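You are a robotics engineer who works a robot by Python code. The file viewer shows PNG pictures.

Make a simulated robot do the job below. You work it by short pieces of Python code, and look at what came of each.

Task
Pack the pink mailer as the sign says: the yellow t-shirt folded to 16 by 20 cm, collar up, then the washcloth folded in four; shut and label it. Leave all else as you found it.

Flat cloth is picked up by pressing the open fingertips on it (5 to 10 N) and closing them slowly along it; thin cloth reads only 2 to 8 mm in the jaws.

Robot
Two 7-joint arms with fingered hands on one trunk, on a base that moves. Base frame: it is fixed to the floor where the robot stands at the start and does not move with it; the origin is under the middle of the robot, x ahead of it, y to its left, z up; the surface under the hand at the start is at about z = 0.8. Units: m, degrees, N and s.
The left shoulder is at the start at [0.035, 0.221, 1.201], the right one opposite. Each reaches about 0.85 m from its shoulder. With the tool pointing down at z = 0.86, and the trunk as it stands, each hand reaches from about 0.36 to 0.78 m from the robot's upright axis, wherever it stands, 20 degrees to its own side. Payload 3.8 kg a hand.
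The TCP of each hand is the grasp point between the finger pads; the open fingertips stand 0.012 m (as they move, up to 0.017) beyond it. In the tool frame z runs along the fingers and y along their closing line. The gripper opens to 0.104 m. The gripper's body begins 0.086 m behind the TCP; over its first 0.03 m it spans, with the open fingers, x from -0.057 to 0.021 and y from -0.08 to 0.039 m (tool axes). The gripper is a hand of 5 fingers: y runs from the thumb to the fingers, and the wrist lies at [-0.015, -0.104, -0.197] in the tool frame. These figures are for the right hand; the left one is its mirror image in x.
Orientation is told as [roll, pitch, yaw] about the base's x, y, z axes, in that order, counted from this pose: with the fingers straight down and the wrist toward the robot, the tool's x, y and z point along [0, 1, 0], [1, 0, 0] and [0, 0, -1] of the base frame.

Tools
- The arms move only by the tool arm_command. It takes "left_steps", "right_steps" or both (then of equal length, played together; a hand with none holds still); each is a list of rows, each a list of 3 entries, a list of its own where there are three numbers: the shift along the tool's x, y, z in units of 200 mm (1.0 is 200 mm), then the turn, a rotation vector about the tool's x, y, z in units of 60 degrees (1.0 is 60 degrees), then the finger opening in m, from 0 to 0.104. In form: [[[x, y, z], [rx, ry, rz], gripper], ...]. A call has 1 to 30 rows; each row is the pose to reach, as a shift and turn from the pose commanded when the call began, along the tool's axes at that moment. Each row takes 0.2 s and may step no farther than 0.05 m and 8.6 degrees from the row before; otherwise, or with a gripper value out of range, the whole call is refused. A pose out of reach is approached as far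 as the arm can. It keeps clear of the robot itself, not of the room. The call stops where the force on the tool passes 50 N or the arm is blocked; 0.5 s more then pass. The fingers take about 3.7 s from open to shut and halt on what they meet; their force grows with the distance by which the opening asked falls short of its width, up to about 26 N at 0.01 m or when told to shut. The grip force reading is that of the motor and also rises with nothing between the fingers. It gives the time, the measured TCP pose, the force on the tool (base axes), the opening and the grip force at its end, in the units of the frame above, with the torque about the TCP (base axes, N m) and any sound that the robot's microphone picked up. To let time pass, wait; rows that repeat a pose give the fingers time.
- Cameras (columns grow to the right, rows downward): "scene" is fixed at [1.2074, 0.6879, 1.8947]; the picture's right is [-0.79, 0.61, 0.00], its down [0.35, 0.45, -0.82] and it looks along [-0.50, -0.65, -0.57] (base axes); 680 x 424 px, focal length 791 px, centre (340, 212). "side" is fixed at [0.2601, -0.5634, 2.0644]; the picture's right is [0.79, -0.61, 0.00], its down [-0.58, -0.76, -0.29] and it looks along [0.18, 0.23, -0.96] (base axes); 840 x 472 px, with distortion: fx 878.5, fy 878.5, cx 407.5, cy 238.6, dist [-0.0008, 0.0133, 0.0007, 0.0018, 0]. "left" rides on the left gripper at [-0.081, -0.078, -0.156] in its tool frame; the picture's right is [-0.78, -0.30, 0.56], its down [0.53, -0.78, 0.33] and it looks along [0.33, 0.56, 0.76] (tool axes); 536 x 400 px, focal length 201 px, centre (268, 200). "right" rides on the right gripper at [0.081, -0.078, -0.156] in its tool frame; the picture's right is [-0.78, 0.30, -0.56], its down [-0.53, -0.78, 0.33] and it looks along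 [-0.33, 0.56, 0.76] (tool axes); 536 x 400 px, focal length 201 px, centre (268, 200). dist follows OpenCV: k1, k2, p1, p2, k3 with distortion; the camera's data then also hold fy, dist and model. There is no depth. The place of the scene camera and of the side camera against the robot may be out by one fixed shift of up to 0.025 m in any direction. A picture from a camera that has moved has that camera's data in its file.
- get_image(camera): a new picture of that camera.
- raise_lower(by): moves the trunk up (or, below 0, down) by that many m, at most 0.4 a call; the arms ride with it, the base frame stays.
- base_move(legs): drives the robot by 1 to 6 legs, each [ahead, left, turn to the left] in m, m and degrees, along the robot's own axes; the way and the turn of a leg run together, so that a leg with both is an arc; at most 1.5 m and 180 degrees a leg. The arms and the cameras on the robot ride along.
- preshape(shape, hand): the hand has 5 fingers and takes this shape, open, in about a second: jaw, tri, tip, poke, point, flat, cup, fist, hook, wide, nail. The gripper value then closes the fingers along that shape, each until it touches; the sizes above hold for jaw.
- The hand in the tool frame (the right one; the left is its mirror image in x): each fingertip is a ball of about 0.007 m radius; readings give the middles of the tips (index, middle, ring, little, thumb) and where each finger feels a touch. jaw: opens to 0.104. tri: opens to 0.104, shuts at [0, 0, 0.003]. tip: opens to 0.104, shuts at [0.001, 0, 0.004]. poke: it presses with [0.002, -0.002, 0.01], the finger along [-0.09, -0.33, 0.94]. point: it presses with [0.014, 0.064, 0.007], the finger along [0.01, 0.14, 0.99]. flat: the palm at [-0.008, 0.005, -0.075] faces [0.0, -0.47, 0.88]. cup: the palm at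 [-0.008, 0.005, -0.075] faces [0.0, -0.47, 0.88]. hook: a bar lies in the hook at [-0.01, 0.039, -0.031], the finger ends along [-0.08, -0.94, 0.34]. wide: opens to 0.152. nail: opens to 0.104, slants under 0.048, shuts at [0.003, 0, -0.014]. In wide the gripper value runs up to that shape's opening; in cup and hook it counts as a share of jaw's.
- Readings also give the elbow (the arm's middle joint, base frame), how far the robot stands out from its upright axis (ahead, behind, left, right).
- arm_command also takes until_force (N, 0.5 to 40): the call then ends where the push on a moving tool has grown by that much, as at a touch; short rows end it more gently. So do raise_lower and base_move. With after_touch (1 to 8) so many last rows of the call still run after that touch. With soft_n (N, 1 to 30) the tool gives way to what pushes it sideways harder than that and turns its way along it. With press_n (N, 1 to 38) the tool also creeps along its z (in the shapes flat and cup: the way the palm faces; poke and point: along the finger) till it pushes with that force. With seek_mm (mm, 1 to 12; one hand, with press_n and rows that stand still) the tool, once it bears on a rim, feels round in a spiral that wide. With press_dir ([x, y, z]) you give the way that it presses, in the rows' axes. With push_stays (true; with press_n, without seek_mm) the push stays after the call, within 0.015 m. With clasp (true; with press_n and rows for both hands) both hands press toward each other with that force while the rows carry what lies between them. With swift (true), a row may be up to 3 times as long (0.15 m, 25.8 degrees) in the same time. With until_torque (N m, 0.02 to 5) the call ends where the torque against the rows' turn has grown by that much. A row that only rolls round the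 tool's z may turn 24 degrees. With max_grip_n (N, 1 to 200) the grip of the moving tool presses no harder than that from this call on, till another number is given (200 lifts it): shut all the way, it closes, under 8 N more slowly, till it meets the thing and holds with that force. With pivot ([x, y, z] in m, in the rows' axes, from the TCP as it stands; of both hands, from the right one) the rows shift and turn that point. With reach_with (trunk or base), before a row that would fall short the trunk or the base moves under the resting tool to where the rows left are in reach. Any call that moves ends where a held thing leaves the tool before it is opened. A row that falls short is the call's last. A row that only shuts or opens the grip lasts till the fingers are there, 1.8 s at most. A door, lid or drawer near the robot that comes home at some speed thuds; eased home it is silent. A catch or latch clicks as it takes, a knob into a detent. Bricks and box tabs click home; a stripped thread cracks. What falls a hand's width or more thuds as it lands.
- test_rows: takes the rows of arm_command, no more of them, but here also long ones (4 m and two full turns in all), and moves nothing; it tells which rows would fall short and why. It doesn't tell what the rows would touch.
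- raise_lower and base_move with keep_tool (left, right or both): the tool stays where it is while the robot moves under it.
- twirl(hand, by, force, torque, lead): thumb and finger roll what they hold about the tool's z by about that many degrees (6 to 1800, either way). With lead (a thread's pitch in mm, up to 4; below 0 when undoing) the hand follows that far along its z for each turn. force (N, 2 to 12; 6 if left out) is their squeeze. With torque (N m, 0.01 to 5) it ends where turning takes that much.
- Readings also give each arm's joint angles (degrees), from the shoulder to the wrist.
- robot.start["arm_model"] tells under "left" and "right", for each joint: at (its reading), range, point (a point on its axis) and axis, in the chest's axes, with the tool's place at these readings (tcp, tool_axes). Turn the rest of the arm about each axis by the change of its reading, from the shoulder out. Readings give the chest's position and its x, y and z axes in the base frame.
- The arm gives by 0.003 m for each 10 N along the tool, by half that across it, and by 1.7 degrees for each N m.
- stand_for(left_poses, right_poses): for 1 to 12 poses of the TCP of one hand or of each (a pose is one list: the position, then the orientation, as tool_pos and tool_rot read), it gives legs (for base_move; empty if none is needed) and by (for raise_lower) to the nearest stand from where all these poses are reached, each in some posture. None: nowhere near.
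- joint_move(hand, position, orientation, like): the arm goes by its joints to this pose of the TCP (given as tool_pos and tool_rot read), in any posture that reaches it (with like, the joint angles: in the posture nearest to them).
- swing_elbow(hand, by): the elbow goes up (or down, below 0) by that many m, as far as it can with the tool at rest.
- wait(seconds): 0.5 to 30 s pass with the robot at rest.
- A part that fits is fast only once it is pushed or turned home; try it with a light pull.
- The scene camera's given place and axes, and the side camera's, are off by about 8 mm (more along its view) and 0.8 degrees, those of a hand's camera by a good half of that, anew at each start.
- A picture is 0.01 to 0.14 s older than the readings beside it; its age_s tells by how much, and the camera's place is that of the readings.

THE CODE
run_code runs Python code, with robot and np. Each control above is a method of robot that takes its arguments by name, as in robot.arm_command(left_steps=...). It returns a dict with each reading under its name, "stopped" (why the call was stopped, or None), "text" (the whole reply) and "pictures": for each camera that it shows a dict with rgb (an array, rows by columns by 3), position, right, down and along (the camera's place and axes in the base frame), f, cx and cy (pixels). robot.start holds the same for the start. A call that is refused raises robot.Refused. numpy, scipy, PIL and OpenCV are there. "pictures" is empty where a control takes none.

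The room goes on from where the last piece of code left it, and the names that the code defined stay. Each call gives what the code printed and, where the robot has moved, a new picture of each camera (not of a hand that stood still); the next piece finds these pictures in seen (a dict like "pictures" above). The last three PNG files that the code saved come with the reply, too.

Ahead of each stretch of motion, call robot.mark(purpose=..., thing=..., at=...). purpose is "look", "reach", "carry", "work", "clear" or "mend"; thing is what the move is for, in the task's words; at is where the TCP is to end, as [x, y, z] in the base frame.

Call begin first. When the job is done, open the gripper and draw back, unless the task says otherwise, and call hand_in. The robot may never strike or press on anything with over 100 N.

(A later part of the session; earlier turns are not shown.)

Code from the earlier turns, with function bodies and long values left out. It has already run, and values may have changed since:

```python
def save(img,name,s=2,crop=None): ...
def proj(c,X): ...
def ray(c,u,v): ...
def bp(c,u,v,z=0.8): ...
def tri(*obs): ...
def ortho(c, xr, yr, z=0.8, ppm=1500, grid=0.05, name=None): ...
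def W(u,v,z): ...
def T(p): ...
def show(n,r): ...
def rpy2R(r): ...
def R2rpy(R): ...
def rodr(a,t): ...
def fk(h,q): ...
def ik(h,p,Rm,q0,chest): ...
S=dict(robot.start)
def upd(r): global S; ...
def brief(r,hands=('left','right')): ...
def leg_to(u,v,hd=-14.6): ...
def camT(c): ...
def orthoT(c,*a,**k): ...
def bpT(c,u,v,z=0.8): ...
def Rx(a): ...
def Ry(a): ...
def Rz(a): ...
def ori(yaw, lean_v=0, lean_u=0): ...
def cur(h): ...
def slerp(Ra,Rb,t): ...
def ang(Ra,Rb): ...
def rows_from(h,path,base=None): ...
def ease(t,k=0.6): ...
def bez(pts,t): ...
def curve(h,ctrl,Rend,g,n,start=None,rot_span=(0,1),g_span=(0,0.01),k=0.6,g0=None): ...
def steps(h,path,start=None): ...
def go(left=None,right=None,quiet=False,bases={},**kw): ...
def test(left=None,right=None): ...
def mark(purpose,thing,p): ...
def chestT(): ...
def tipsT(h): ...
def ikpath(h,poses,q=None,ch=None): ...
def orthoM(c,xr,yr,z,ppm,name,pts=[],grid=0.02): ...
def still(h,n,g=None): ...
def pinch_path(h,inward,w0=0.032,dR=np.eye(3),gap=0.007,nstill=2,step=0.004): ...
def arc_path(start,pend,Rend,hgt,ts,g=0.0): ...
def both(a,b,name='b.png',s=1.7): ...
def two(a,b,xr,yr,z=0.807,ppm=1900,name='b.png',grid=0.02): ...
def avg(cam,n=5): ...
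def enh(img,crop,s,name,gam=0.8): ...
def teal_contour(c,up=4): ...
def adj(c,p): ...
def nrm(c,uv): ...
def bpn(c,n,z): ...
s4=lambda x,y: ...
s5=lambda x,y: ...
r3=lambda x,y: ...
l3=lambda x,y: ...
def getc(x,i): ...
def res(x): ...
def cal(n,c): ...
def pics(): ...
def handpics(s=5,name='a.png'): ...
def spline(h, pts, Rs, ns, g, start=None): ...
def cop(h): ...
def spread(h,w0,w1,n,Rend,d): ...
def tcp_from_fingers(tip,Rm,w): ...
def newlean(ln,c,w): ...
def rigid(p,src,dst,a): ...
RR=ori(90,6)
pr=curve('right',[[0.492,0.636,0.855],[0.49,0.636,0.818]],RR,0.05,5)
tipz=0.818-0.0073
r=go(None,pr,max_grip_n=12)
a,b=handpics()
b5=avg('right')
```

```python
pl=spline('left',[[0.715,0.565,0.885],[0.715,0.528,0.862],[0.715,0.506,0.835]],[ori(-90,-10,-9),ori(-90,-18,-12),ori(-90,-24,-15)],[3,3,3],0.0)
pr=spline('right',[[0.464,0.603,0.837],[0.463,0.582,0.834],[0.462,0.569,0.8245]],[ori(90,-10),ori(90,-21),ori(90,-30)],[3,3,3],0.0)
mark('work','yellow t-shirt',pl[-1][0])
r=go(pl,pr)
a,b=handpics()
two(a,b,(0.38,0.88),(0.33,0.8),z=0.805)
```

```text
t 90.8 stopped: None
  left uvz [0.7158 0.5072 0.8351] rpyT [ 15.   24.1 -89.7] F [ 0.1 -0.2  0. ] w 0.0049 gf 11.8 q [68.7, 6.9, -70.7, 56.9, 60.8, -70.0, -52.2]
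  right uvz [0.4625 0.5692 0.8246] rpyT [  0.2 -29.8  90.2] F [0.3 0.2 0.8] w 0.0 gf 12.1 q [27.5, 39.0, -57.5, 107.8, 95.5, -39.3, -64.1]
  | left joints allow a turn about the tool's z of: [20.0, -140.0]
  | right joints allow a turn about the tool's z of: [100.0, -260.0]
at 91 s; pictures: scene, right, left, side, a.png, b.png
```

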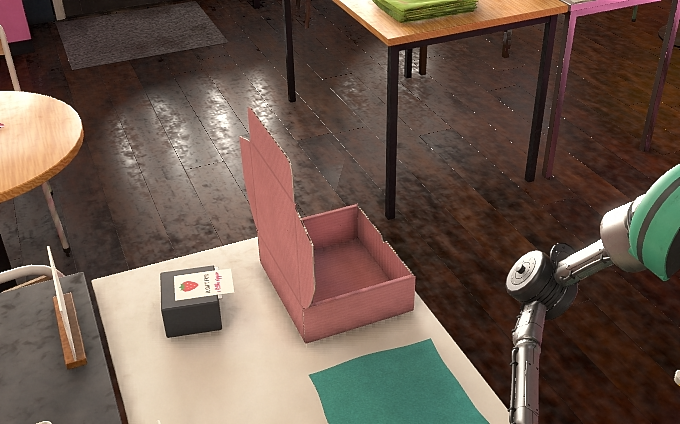

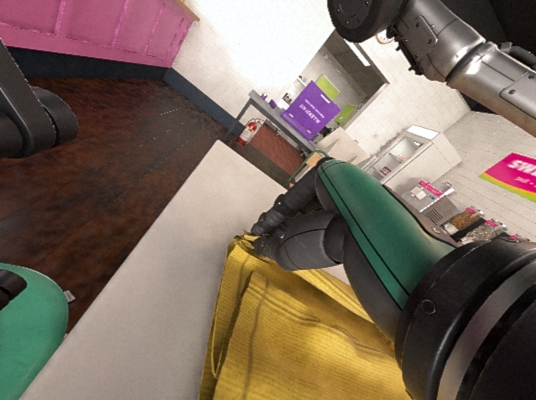

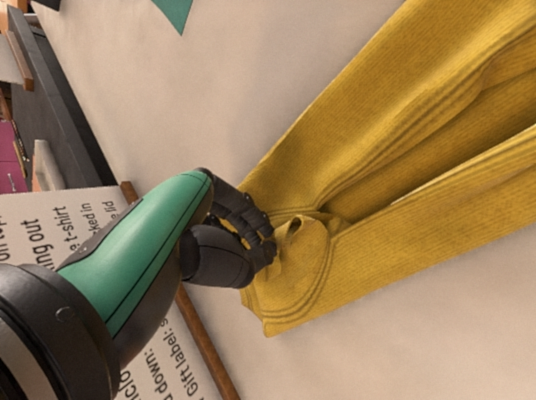

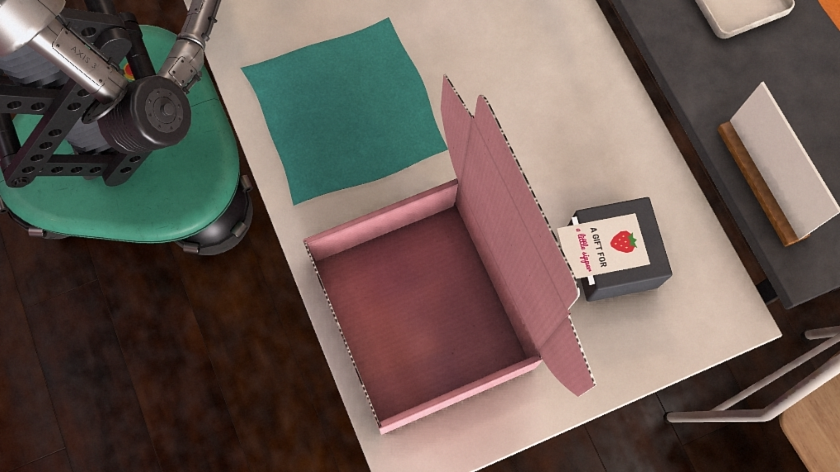

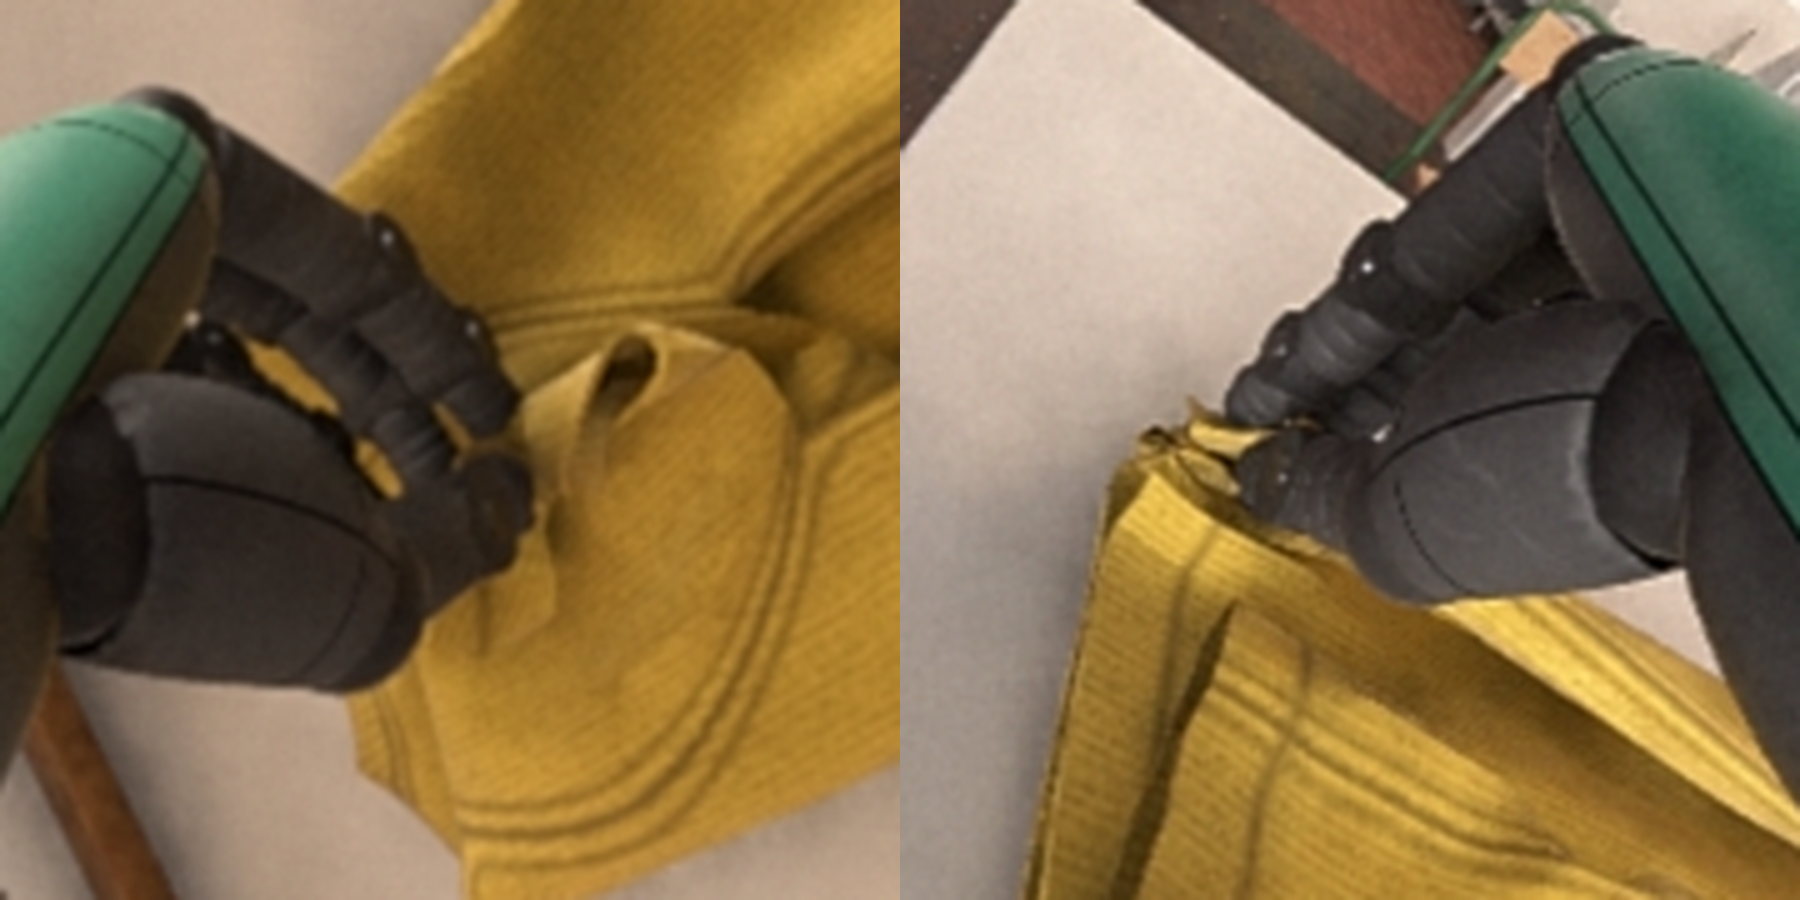

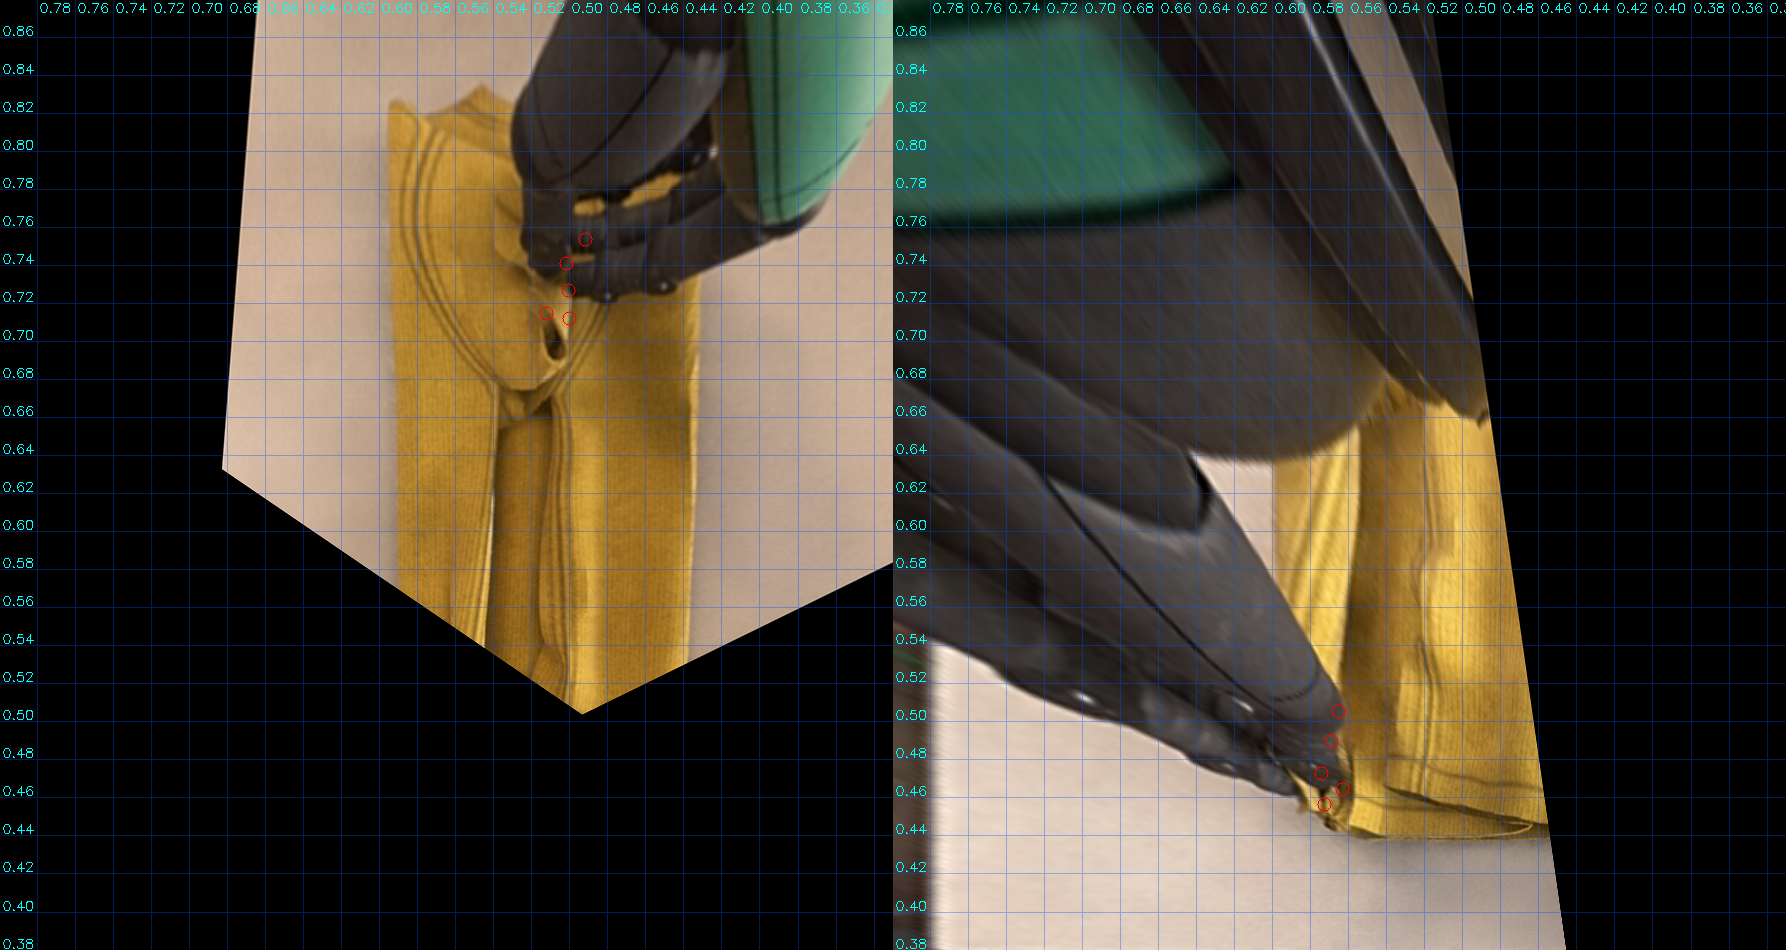

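```python
pr=spline('right',[[0.461,0.587,0.828]],[ori(90,-30)],[3],0.0)
for v,z,w,ln in[(0.591,0.8285,0.006,-27),(0.589,0.8285,0.012,-21),(0.586,0.828,0.018,-14),(0.583,0.826,0.024,-7),(0.58,0.823,0.029,0),(0.577,0.82,0.034,6),(0.575,0.817,0.038,11),(0.574,0.815,0.038,14)]:
    Rm=ori(90,ln);pr.append((tcp_from_fingers([0.461,v,z],Rm,w),Rm,w))
print(steps('right',pr))
mark('work','yellow t-shirt',pr[-1][0])
r=go(None,pr)
r=go(None,still('right',4),press_n=5,press_dir=[float(x) for x in cur('right')[1].T@np.array([0,0,-1.])])
print(tipsT('right')[[0,1,4]])
a,b=handpics()
two(a,b,(0.38,0.88),(0.33,0.8),z=0.805)
```

```text
(np.float64(0.0072), np.float64(7.0))
t 93.6 stopped: None
  left uvz [0.7157 0.507  0.8353] rpyT [ 15.   24.1 -89.7] F [ 0.1 -0.3  0.1] w 0.0049 gf 11.6 q [68.8, 7.0, -70.6, 57.1, 60.8, -70.0, -52.2]
  right uvz [0.4611 0.549  0.8256] rpyT [-0.4 13.9 89.6] F [0.  0.2 1. ] w 0.0372 gf 0.1 q [51.0, 26.5, -73.3, 110.5, 56.9, -75.1, -14.0]
  | right joints allow a turn about the tool's z of: [120.0, -60.0]
t 94.6 stopped: None
  left uvz [0.7156 0.5071 0.8352] rpyT [ 15.   24.1 -89.7] F [ 0.1 -0.3  0. ] w 0.0049 gf 11.8 q [68.8, 7.0, -70.6, 57.1, 60.8, -70.0, -52.2]
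  right uvz [0.4608 0.5496 0.8229] rpyT [-0.4 13.8 89.6] F [0.7 0.5 1.9] w 0.0384 gf 0.0 q [50.7, 26.5, -73.5, 110.3, 56.6, -74.7, -14.2]
  | right joints allow a turn about the tool's z of: [120.0, -70.0]
[[0.4547 0.574  0.813 ]
 [0.4722 0.5746 0.8126]
 [0.4606 0.5231 0.8267]]
at 95 s; pictures: scene, right, side, a.png, b.png
```

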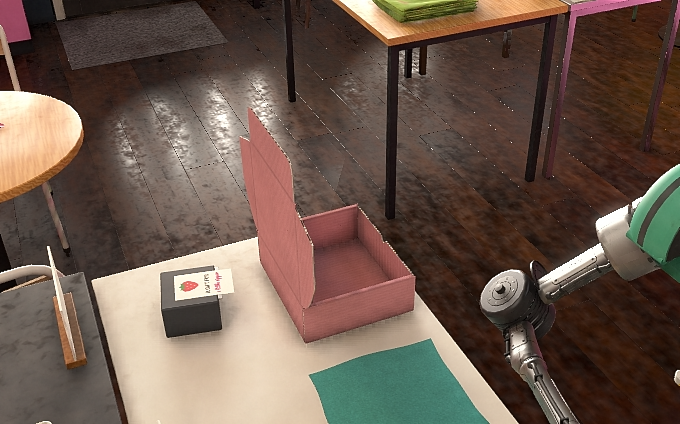

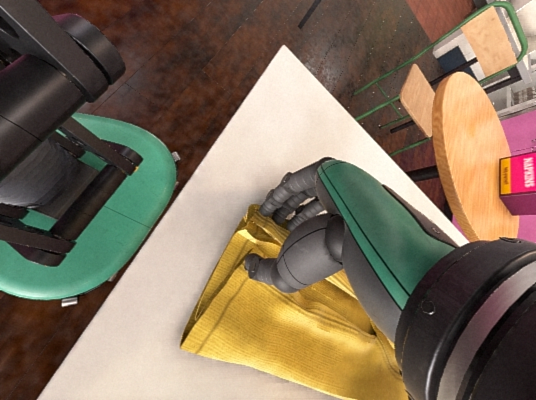

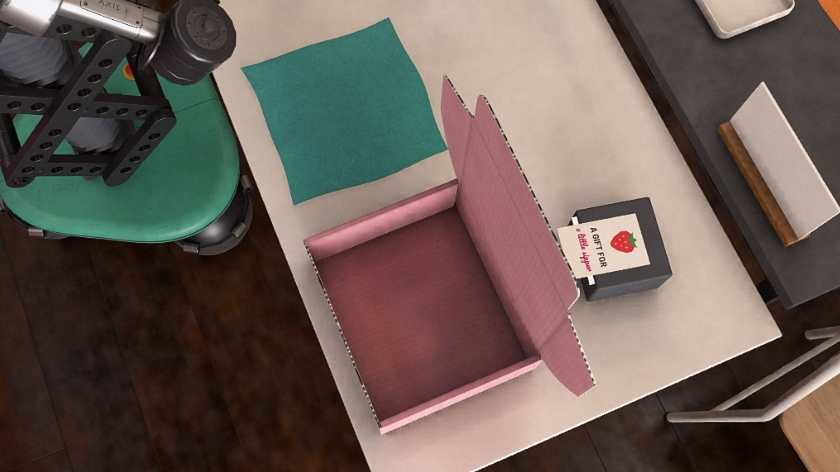

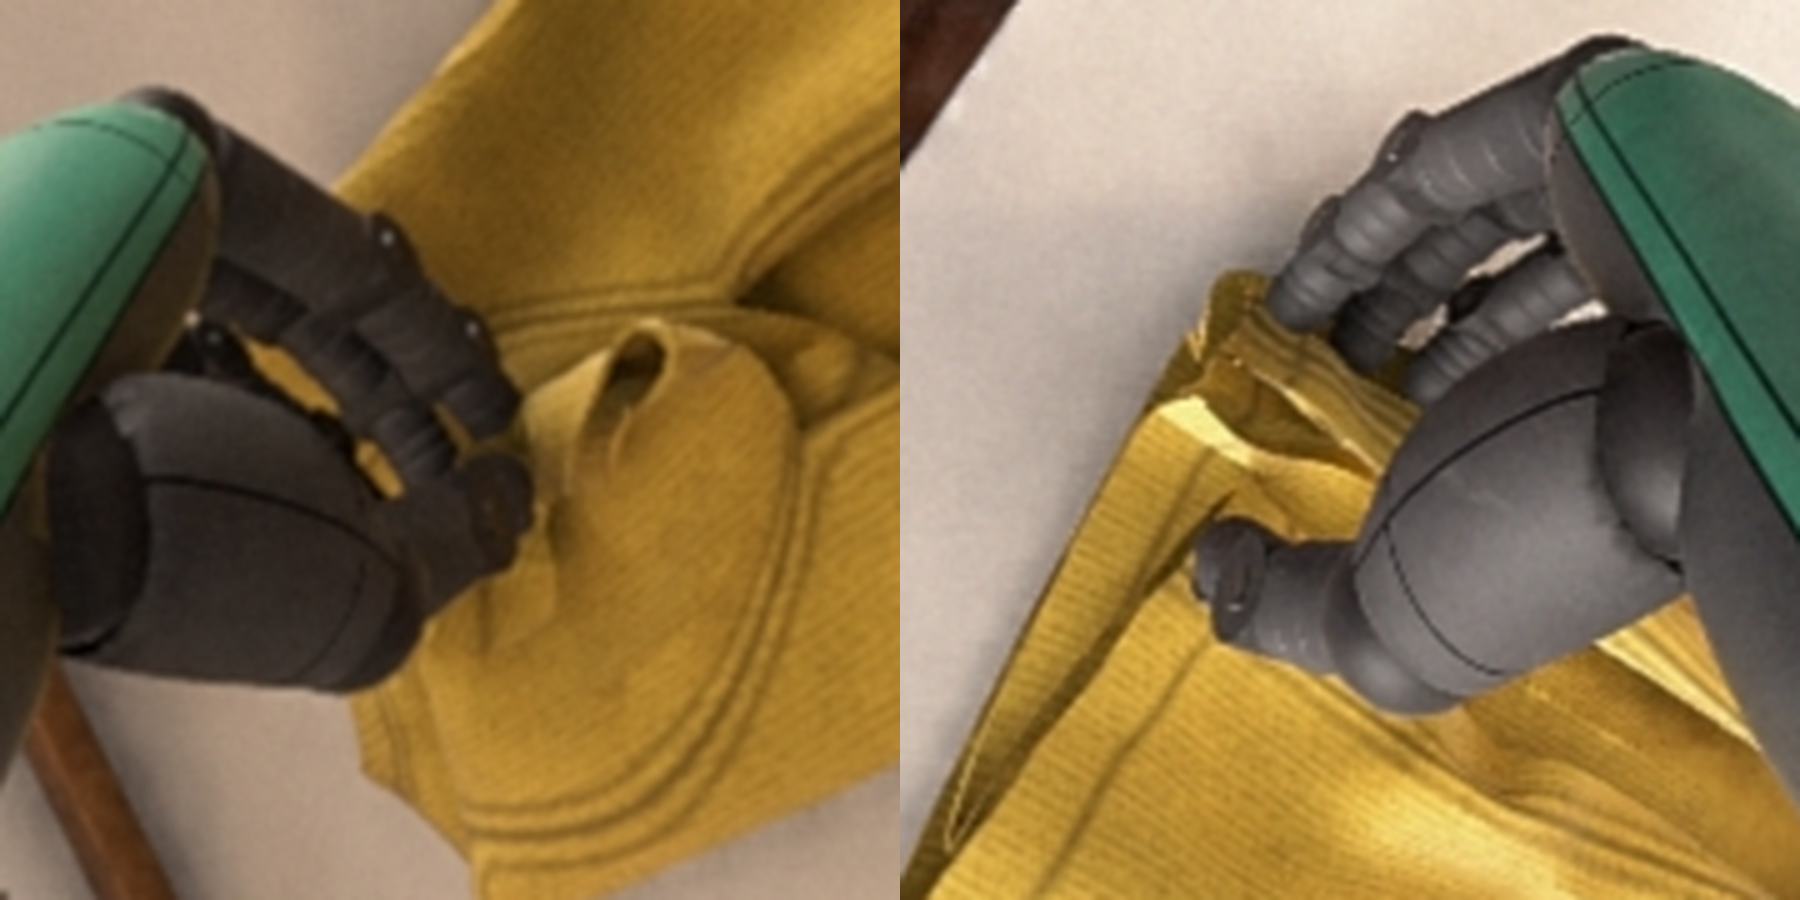

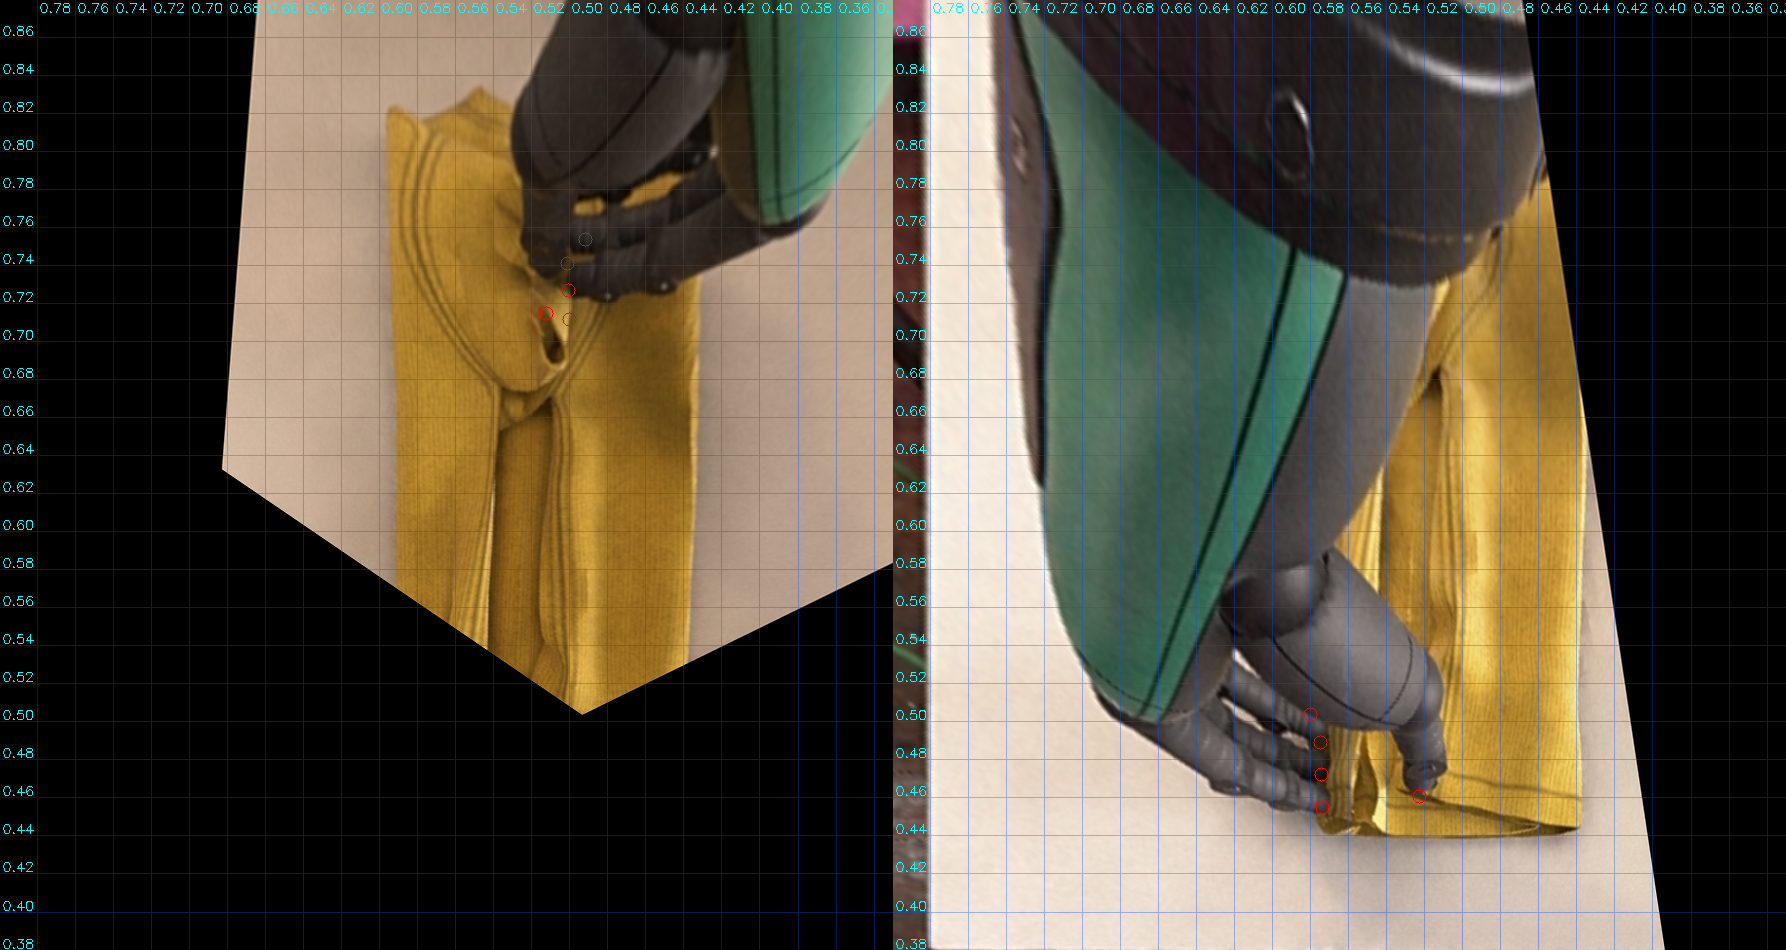

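```python
pr=[(tcp_from_fingers([0.461,0.574,0.8115],ori(90,ln),0.038),ori(90,ln),0.038) for ln in(7,0.3)]
mark('work','yellow t-shirt',[0.461,0.557,0.816])
r=go(None,pr,quiet=True)
p,Rm=cur('right')
pr=[(p,Rm,0.038)]*2+[(p+[0,0.0022*i,0],Rm,0.038+0.0044*i) for i in range(1,5)]
r=go(None,pr,press_n=6);print(cop('right'))
pR,RR=cur('right')
pr=spline('right',[pR+[0,0,0.012],pR+[0.003,-0.005,0.05],[0.53,0.45,0.91],[0.62,0.39,0.93]],[RR,RR,ori(70),ori(50)],[1,2,5,4],[0.058,0.058,0.055,0.05])
pl=spline('left',[[0.715,0.505,0.836],[0.715,0.497,0.839],[0.715,0.487,0.85],[0.71,0.52,0.90],[0.68,0.62,0.93]],[ori(-90,-24,-15),ori(-90,-20,-15),ori(-90,-14,-14),ori(-75,-5,-8),ori(-50,0,0)],[1,2,2,3,4],[0.008,0.018,0.026,0.036,0.05])
print(steps('left',pl),steps('right',pr))
mark('clear','yellow t-shirt',pl[-1][0])
r=go(pl,pr)
a,b=pics()
two(a,b,(0.38,0.88),(0.3,0.77),z=0.807)
both(a,b,'a.png')
```

```text
t 97.2 stopped: None
  left uvz [0.7155 0.5071 0.8354] rpyT [ 15.   24.1 -89.7] F [-0.2 -0.4  0. ] w 0.0049 gf 12.0 q [68.8, 7.0, -70.6, 57.1, 60.8, -70.0, -52.2]
  right uvz [0.4611 0.5567 0.815 ] rpyT [ 0.2  0.6 90. ] F [0.4 1.7 4.5] w 0.0585 gf 4.9 q [44.3, 32.7, -69.6, 111.7, 61.5, -60.8, -22.9]
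  | right joints allow a turn about the tool's z of: [130.0, -100.0]
[-0.0064 -0.0637]
(np.float64(0.0293), np.float64(6.8)) (np.float64(0.0298), np.float64(5.0))
t 100.3 stopped: None
  left uvz [0.6797 0.619  0.9302] rpyT [ -0.1   0.1 -50.1] F [ 0.  -0.5 -0.1] w 0.0502 gf 0.0 q [56.5, 39.4, -50.2, 94.0, 67.9, -66.9, -10.4]
  right uvz [0.6204 0.3879 0.9271] rpyT [ 0.4 -0.2 50. ] F [0.1 0.5 0. ] w 0.0498 gf 0.0 q [49.9, 50.7, -49.3, 110.4, 67.4, -64.3, -2.2]
  | left joints allow a turn about the tool's z of: [100.0, -190.0]
  | right joints allow a turn about the tool's z of: [90.0, -170.0]
at 100 s; pictures: scene, right, left, side, b.png, a.png
```

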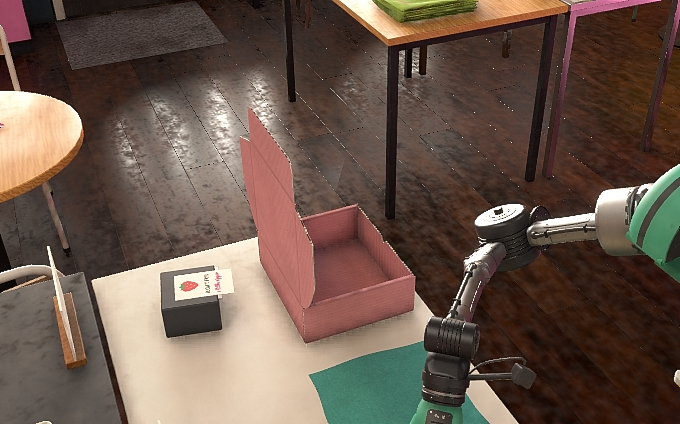

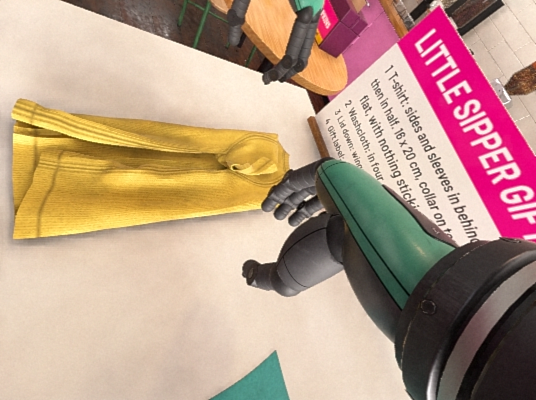

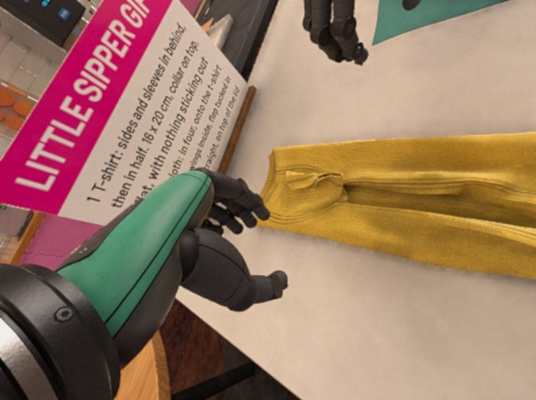

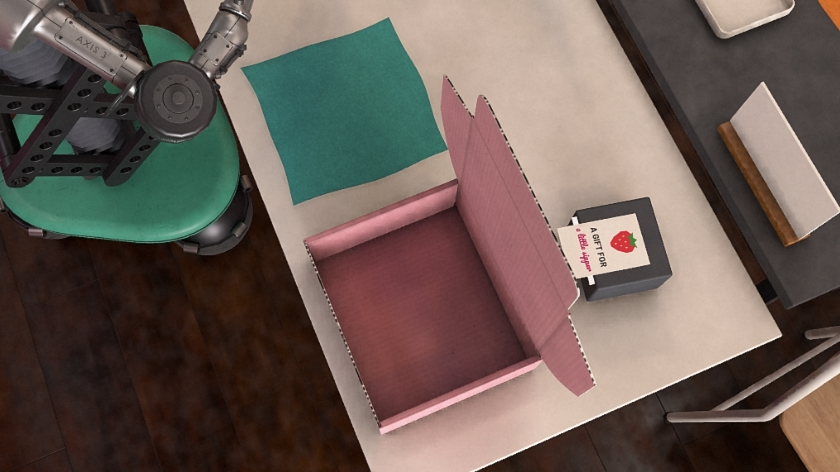

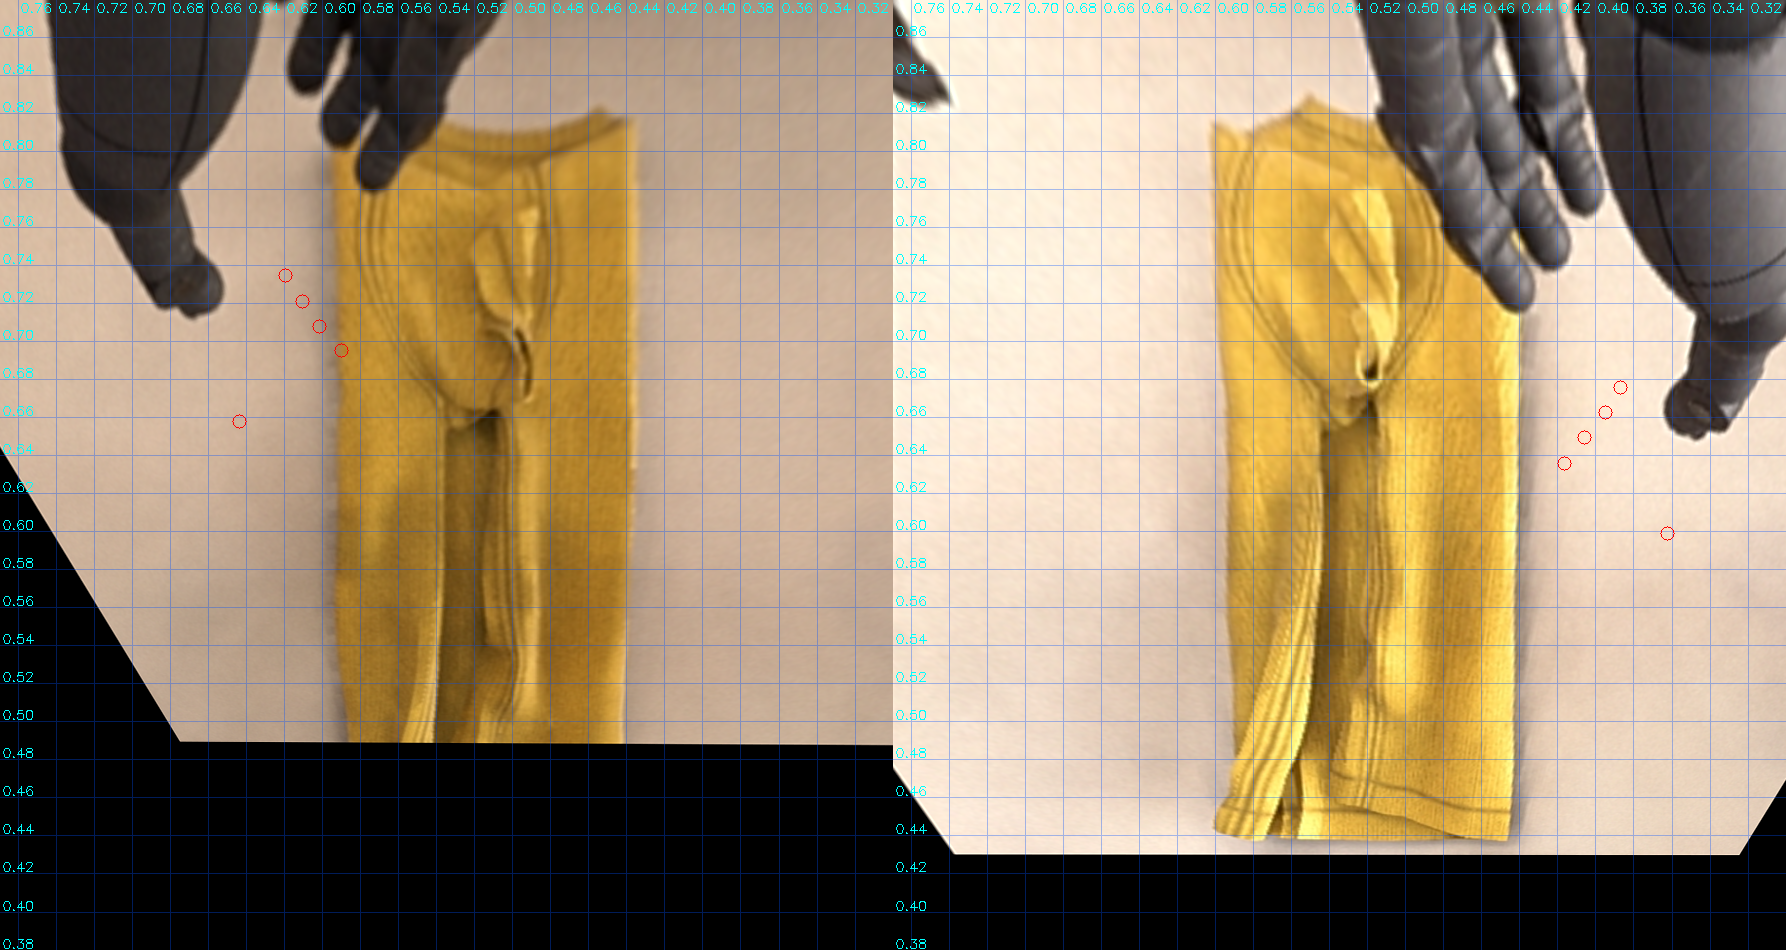

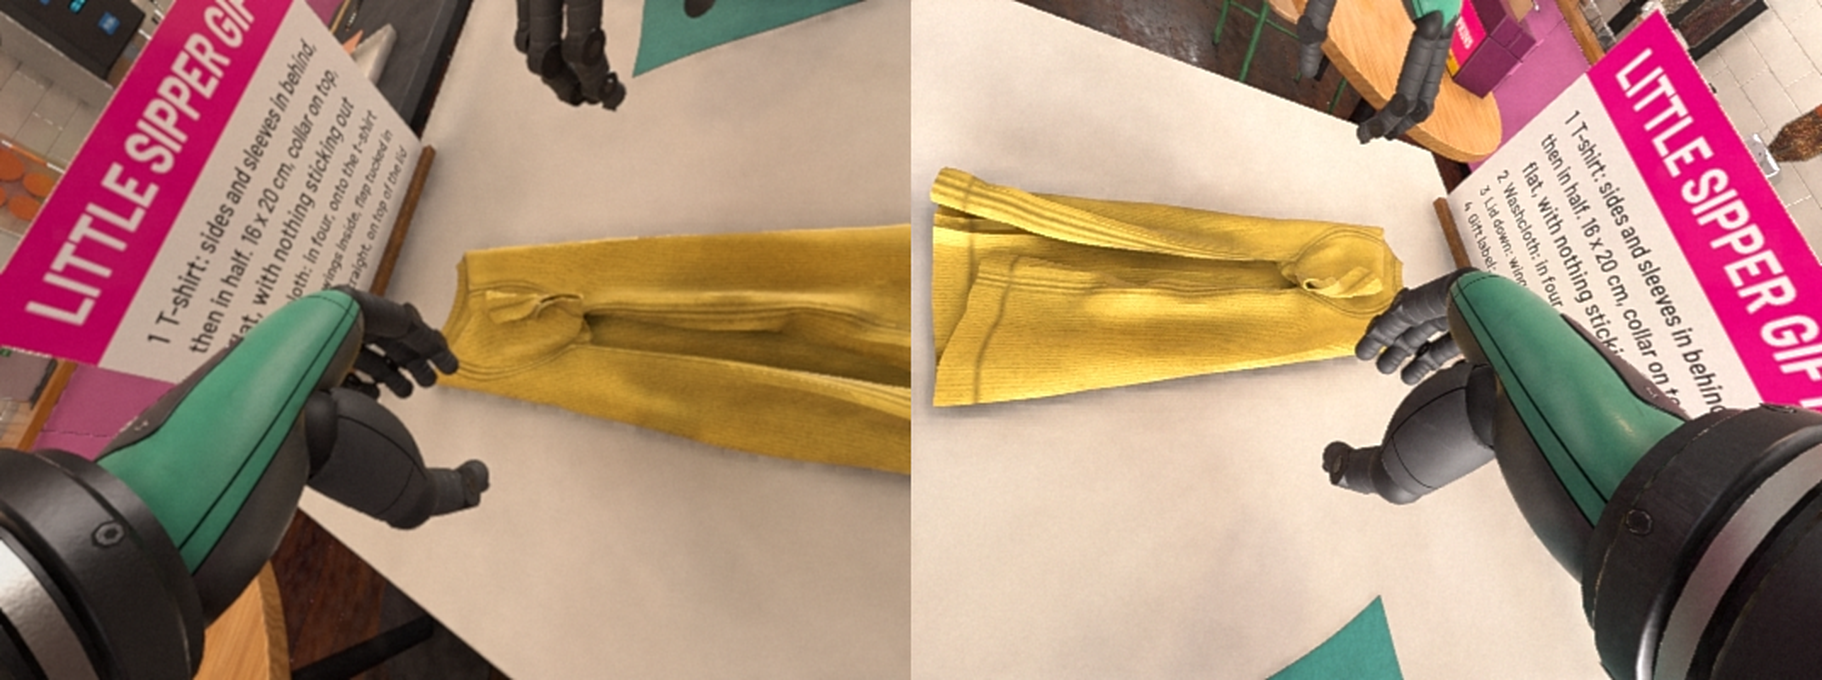

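```python
def oriH(h,lean_u=0,yaw=25,out=8):
    s=1 if h=='left' else -1
    return ori(-s*yaw,s*out,lean_u)
PL=[([0.468,0.574,0.85],oriH('left',-2),0.038),([0.468,0.574,0.817],oriH('left',-2),0.038),([0.55,0.574,0.907],oriH('left',4),0),([0.648,0.574,0.965],oriH('left',10),0),([0.738,0.574,0.885],oriH('left',17),0),([0.777,0.574,0.835],oriH('left',20),0)]
PR=[([p[0],0.465,p[2]],oriH('right',l),g) for (p,_,g),l in zip(PL,(-2,-2,4,10,17,20))]
ikpath('left',PL);ikpath('right',PR)
rr=robot.test_rows(left_steps=rows_from('left',PL),right_steps=rows_from('right',PR));print(rr['text'])
for h,Q in(('left',PL),('right',PR)):
    s=1 if h=='right' else -1
    p,Rm,_=Q[1];print(h,'cam',p+Rm@np.array([0.081*s,-0.078,-0.156]))
    print(np.array([[0.006*s,0.026,0.004],[-0.011*s,0.026,0.004],[-0.027*s,0.026,0.0],[0,-0.027,0.0044]])@Rm.T+p)
```

```text
left [0.468 0.574 0.85 ] err 0.000 0.0 q [ 16.  53. -50. 139.  17. -62.  47.] elbow [0.22 0.95 1.02] wrist [0.4  0.64 0.99]
left [0.468 0.574 0.817] err 0.000 0.0 q [ 14.  52. -52. 134.  12. -57.  48.] elbow [0.21 0.94 1.01] wrist [0.4  0.64 0.96]
left [0.55  0.574 0.907] err 0.000 0.0 q [ 35.  44. -45. 126.  41. -72.  36.] elbow [0.29 0.92 1.02] wrist [0.5  0.64 1.06]
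left [0.648 0.574 0.965] err 0.000 0.0 q [ 53.  32. -43. 102.  55. -81.  25.] elbow [0.37 0.87 1.04] wrist [0.62 0.64 1.12]
left [0.738 0.574 0.885] err 0.000 0.0 q [ 61.  16. -45.  62.  57. -73.   5.] elbow [0.41 0.79 1.06] wrist [0.73 0.64 1.04]
left [0.777 0.574 0.835] err 0.000 0.0 q [ 74.  -2. -42.  14.  61. -63. -18.] elbow [0.44 0.7  1.12] wrist [0.77 0.64 0.99]
right [0.468 0.465 0.85 ] err 0.000 0.0 q [ 18.  48. -53. 138.  13. -66.  49.] elbow [0.23 0.08 1.  ] wrist [0.4  0.4  0.99]
right [0.468 0.465 0.817] err 0.000 0.0 q [ 15.  48. -55. 133.   9. -61.  49.] elbow [0.23 0.09 0.99] wrist [0.4  0.4  0.96]
right [0.55  0.465 0.907] err 0.000 0.0 q [ 35.  40. -46. 126.  37. -75.  39.] elbow [0.31 0.11 1.01] wrist [0.5  0.4  1.06]
right [0.648 0.465 0.965] err 0.000 0.0 q [ 52.  29. -42. 102.  51. -83.  27.] elbow [0.38 0.16 1.04] wrist [0.62 0.4  1.12]
right [0.738 0.465 0.885] err 0.000 0.0 q [ 60.  15. -44.  62.  55. -74.   8.] elbow [0.42 0.23 1.05] wrist [0.73 0.4  1.04]
right [0.777 0.465 0.835] err 0.000 0.0 q [ 72.  -1. -42.  20.  58. -64. -13.] elbow [0.45 0.31 1.11] wrist [0.77 0.4  0.99]
every row is in reach
left fingertips at the last pose, as now bent (base frame): [[0.915, 0.334, 0.825], [0.925, 0.347, 0.82], [0.937, 0.358, 0.82], [0.952, 0.37, 0.826], [0.873, 0.382, 0.84]]
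right fingertips at the last pose, as now bent (base frame): [[0.897, 0.269, 0.825], [0.9, 0.253, 0.821], [0.905, 0.236, 0.82], [0.913, 0.219, 0.826], [0.837, 0.248, 0.841]]
left cam [0.3577 0.5551 0.9734]
[[0.4892 0.5573 0.8161]
 [0.4963 0.5726 0.8142]
 [0.503  0.5875 0.8163]
 [0.4437 0.5846 0.8102]]
right cam [0.3577 0.4839 0.9734]
[[0.4892 0.4817 0.8161]
 [0.4963 0.4664 0.8142]
 [0.503  0.4515 0.8163]
 [0.4437 0.4544 0.8102]]
at 100 s; pictures: scene, side
```

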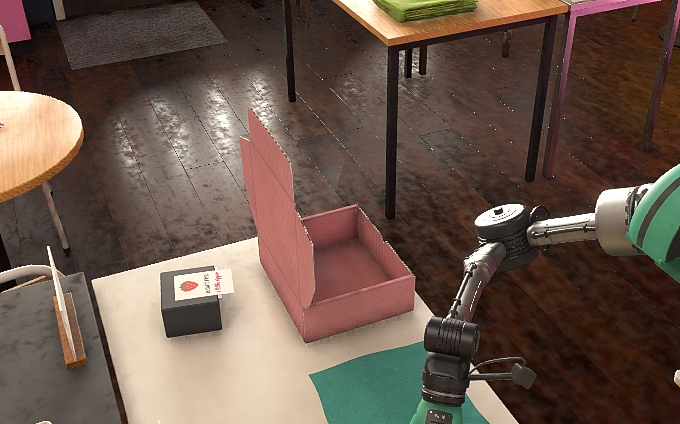

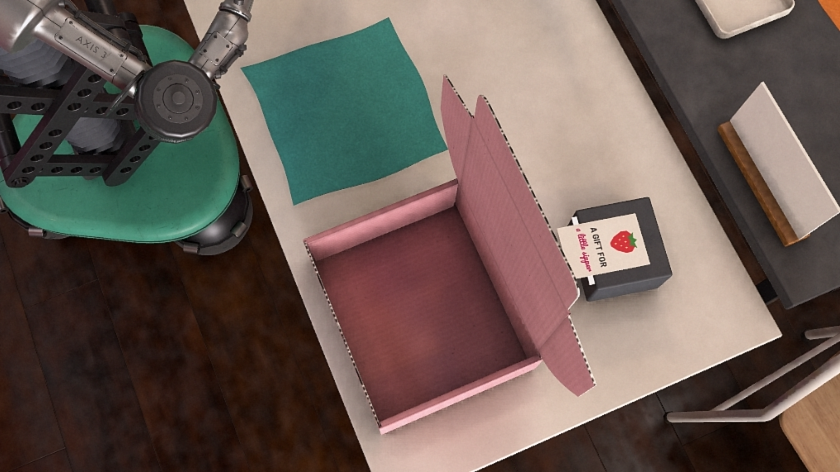

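```python
def oriH(h,lean_u=0,yaw=25,out=9):
    s=1 if h=='left' else -1
    return ori(-s*yaw,s*out,lean_u)
pl=curve('left',[[0.52,0.60,0.93],[0.469,0.574,0.89],[0.469,0.573,0.83]],oriH('left',3.5),0.037,11,k=0.5)
pr=curve('right',[[0.51,0.43,0.93],[0.467,0.464,0.89],[0.467,0.465,0.827]],oriH('right',3.5),0.037,11,k=0.5)
print(steps('left',pl),steps('right',pr))
mark('reach','yellow t-shirt',[0.469,0.573,0.818])
r=go(pl,pr)
r=go(still('left',7),still('right',7),press_n=7)
print(cop('left'),cop('right'),tipsT('left'),tipsT('right'))
a,b=handpics()
two(a,b,(0.38,0.88),(0.3,0.77),z=0.807)
```

```text
(np.float64(0.0347), np.float64(3.1)) (np.float64(0.027), np.float64(3.1))
t 103.0 stopped: None
  left uvz [0.4693 0.5734 0.8289] rpyT [ -9.5  -1.  -25. ] F [ 0.2 -0.4 -0.1] w 0.0388 gf 0.0 q [21.8, 54.0, -54.9, 133.9, 23.3, -59.0, 47.7]
  right uvz [0.4667 0.4658 0.8263] rpyT [ 9.6 -0.8 25.5] F [0.3 0.3 0.2] w 0.038 gf 0.1 q [24.1, 50.4, -58.7, 133.2, 19.9, -61.9, 51.0]
  | left joints allow a turn about the tool's z of: [230.0, -70.0]
  | right joints allow a turn about the tool's z of: [80.0, -230.0]
t 104.9 stopped: None
  left uvz [0.4695 0.5709 0.817 ] rpyT [ -9.3  -1.6 -25. ] F [0.8 0.7 6.5] w 0.0384 gf 0.1 q [20.7, 53.0, -55.6, 132.3, 20.9, -57.4, 47.8]
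  right uvz [0.467  0.468  0.8163] rpyT [ 9.4 -1.4 25.5] F [ 0.6 -1.6  7.9] w 0.0376 gf 0.1 q [23.0, 49.7, -59.3, 131.8, 17.7, -60.3, 51.1]
  | left joints allow a turn about the tool's z of: [230.0, -70.0]
  | right joints allow a turn about the tool's z of: [70.0, -230.0]
[0.026 0.01 ] [0.0285 0.0009] [[0.4887 0.5543 0.8147]
 [0.4968 0.5698 0.813 ]
 [0.5037 0.5843 0.8141]
 [0.5135 0.5997 0.8231]
 [0.4461 0.5812 0.813 ]] [[0.4871 0.4858 0.8141]
 [0.494  0.4698 0.8113]
 [0.5022 0.4559 0.8124]
 [0.5118 0.4396 0.8217]
 [0.4429 0.4565 0.8128]]
at 105 s; pictures: scene, right, left, side, a.png, b.png
```

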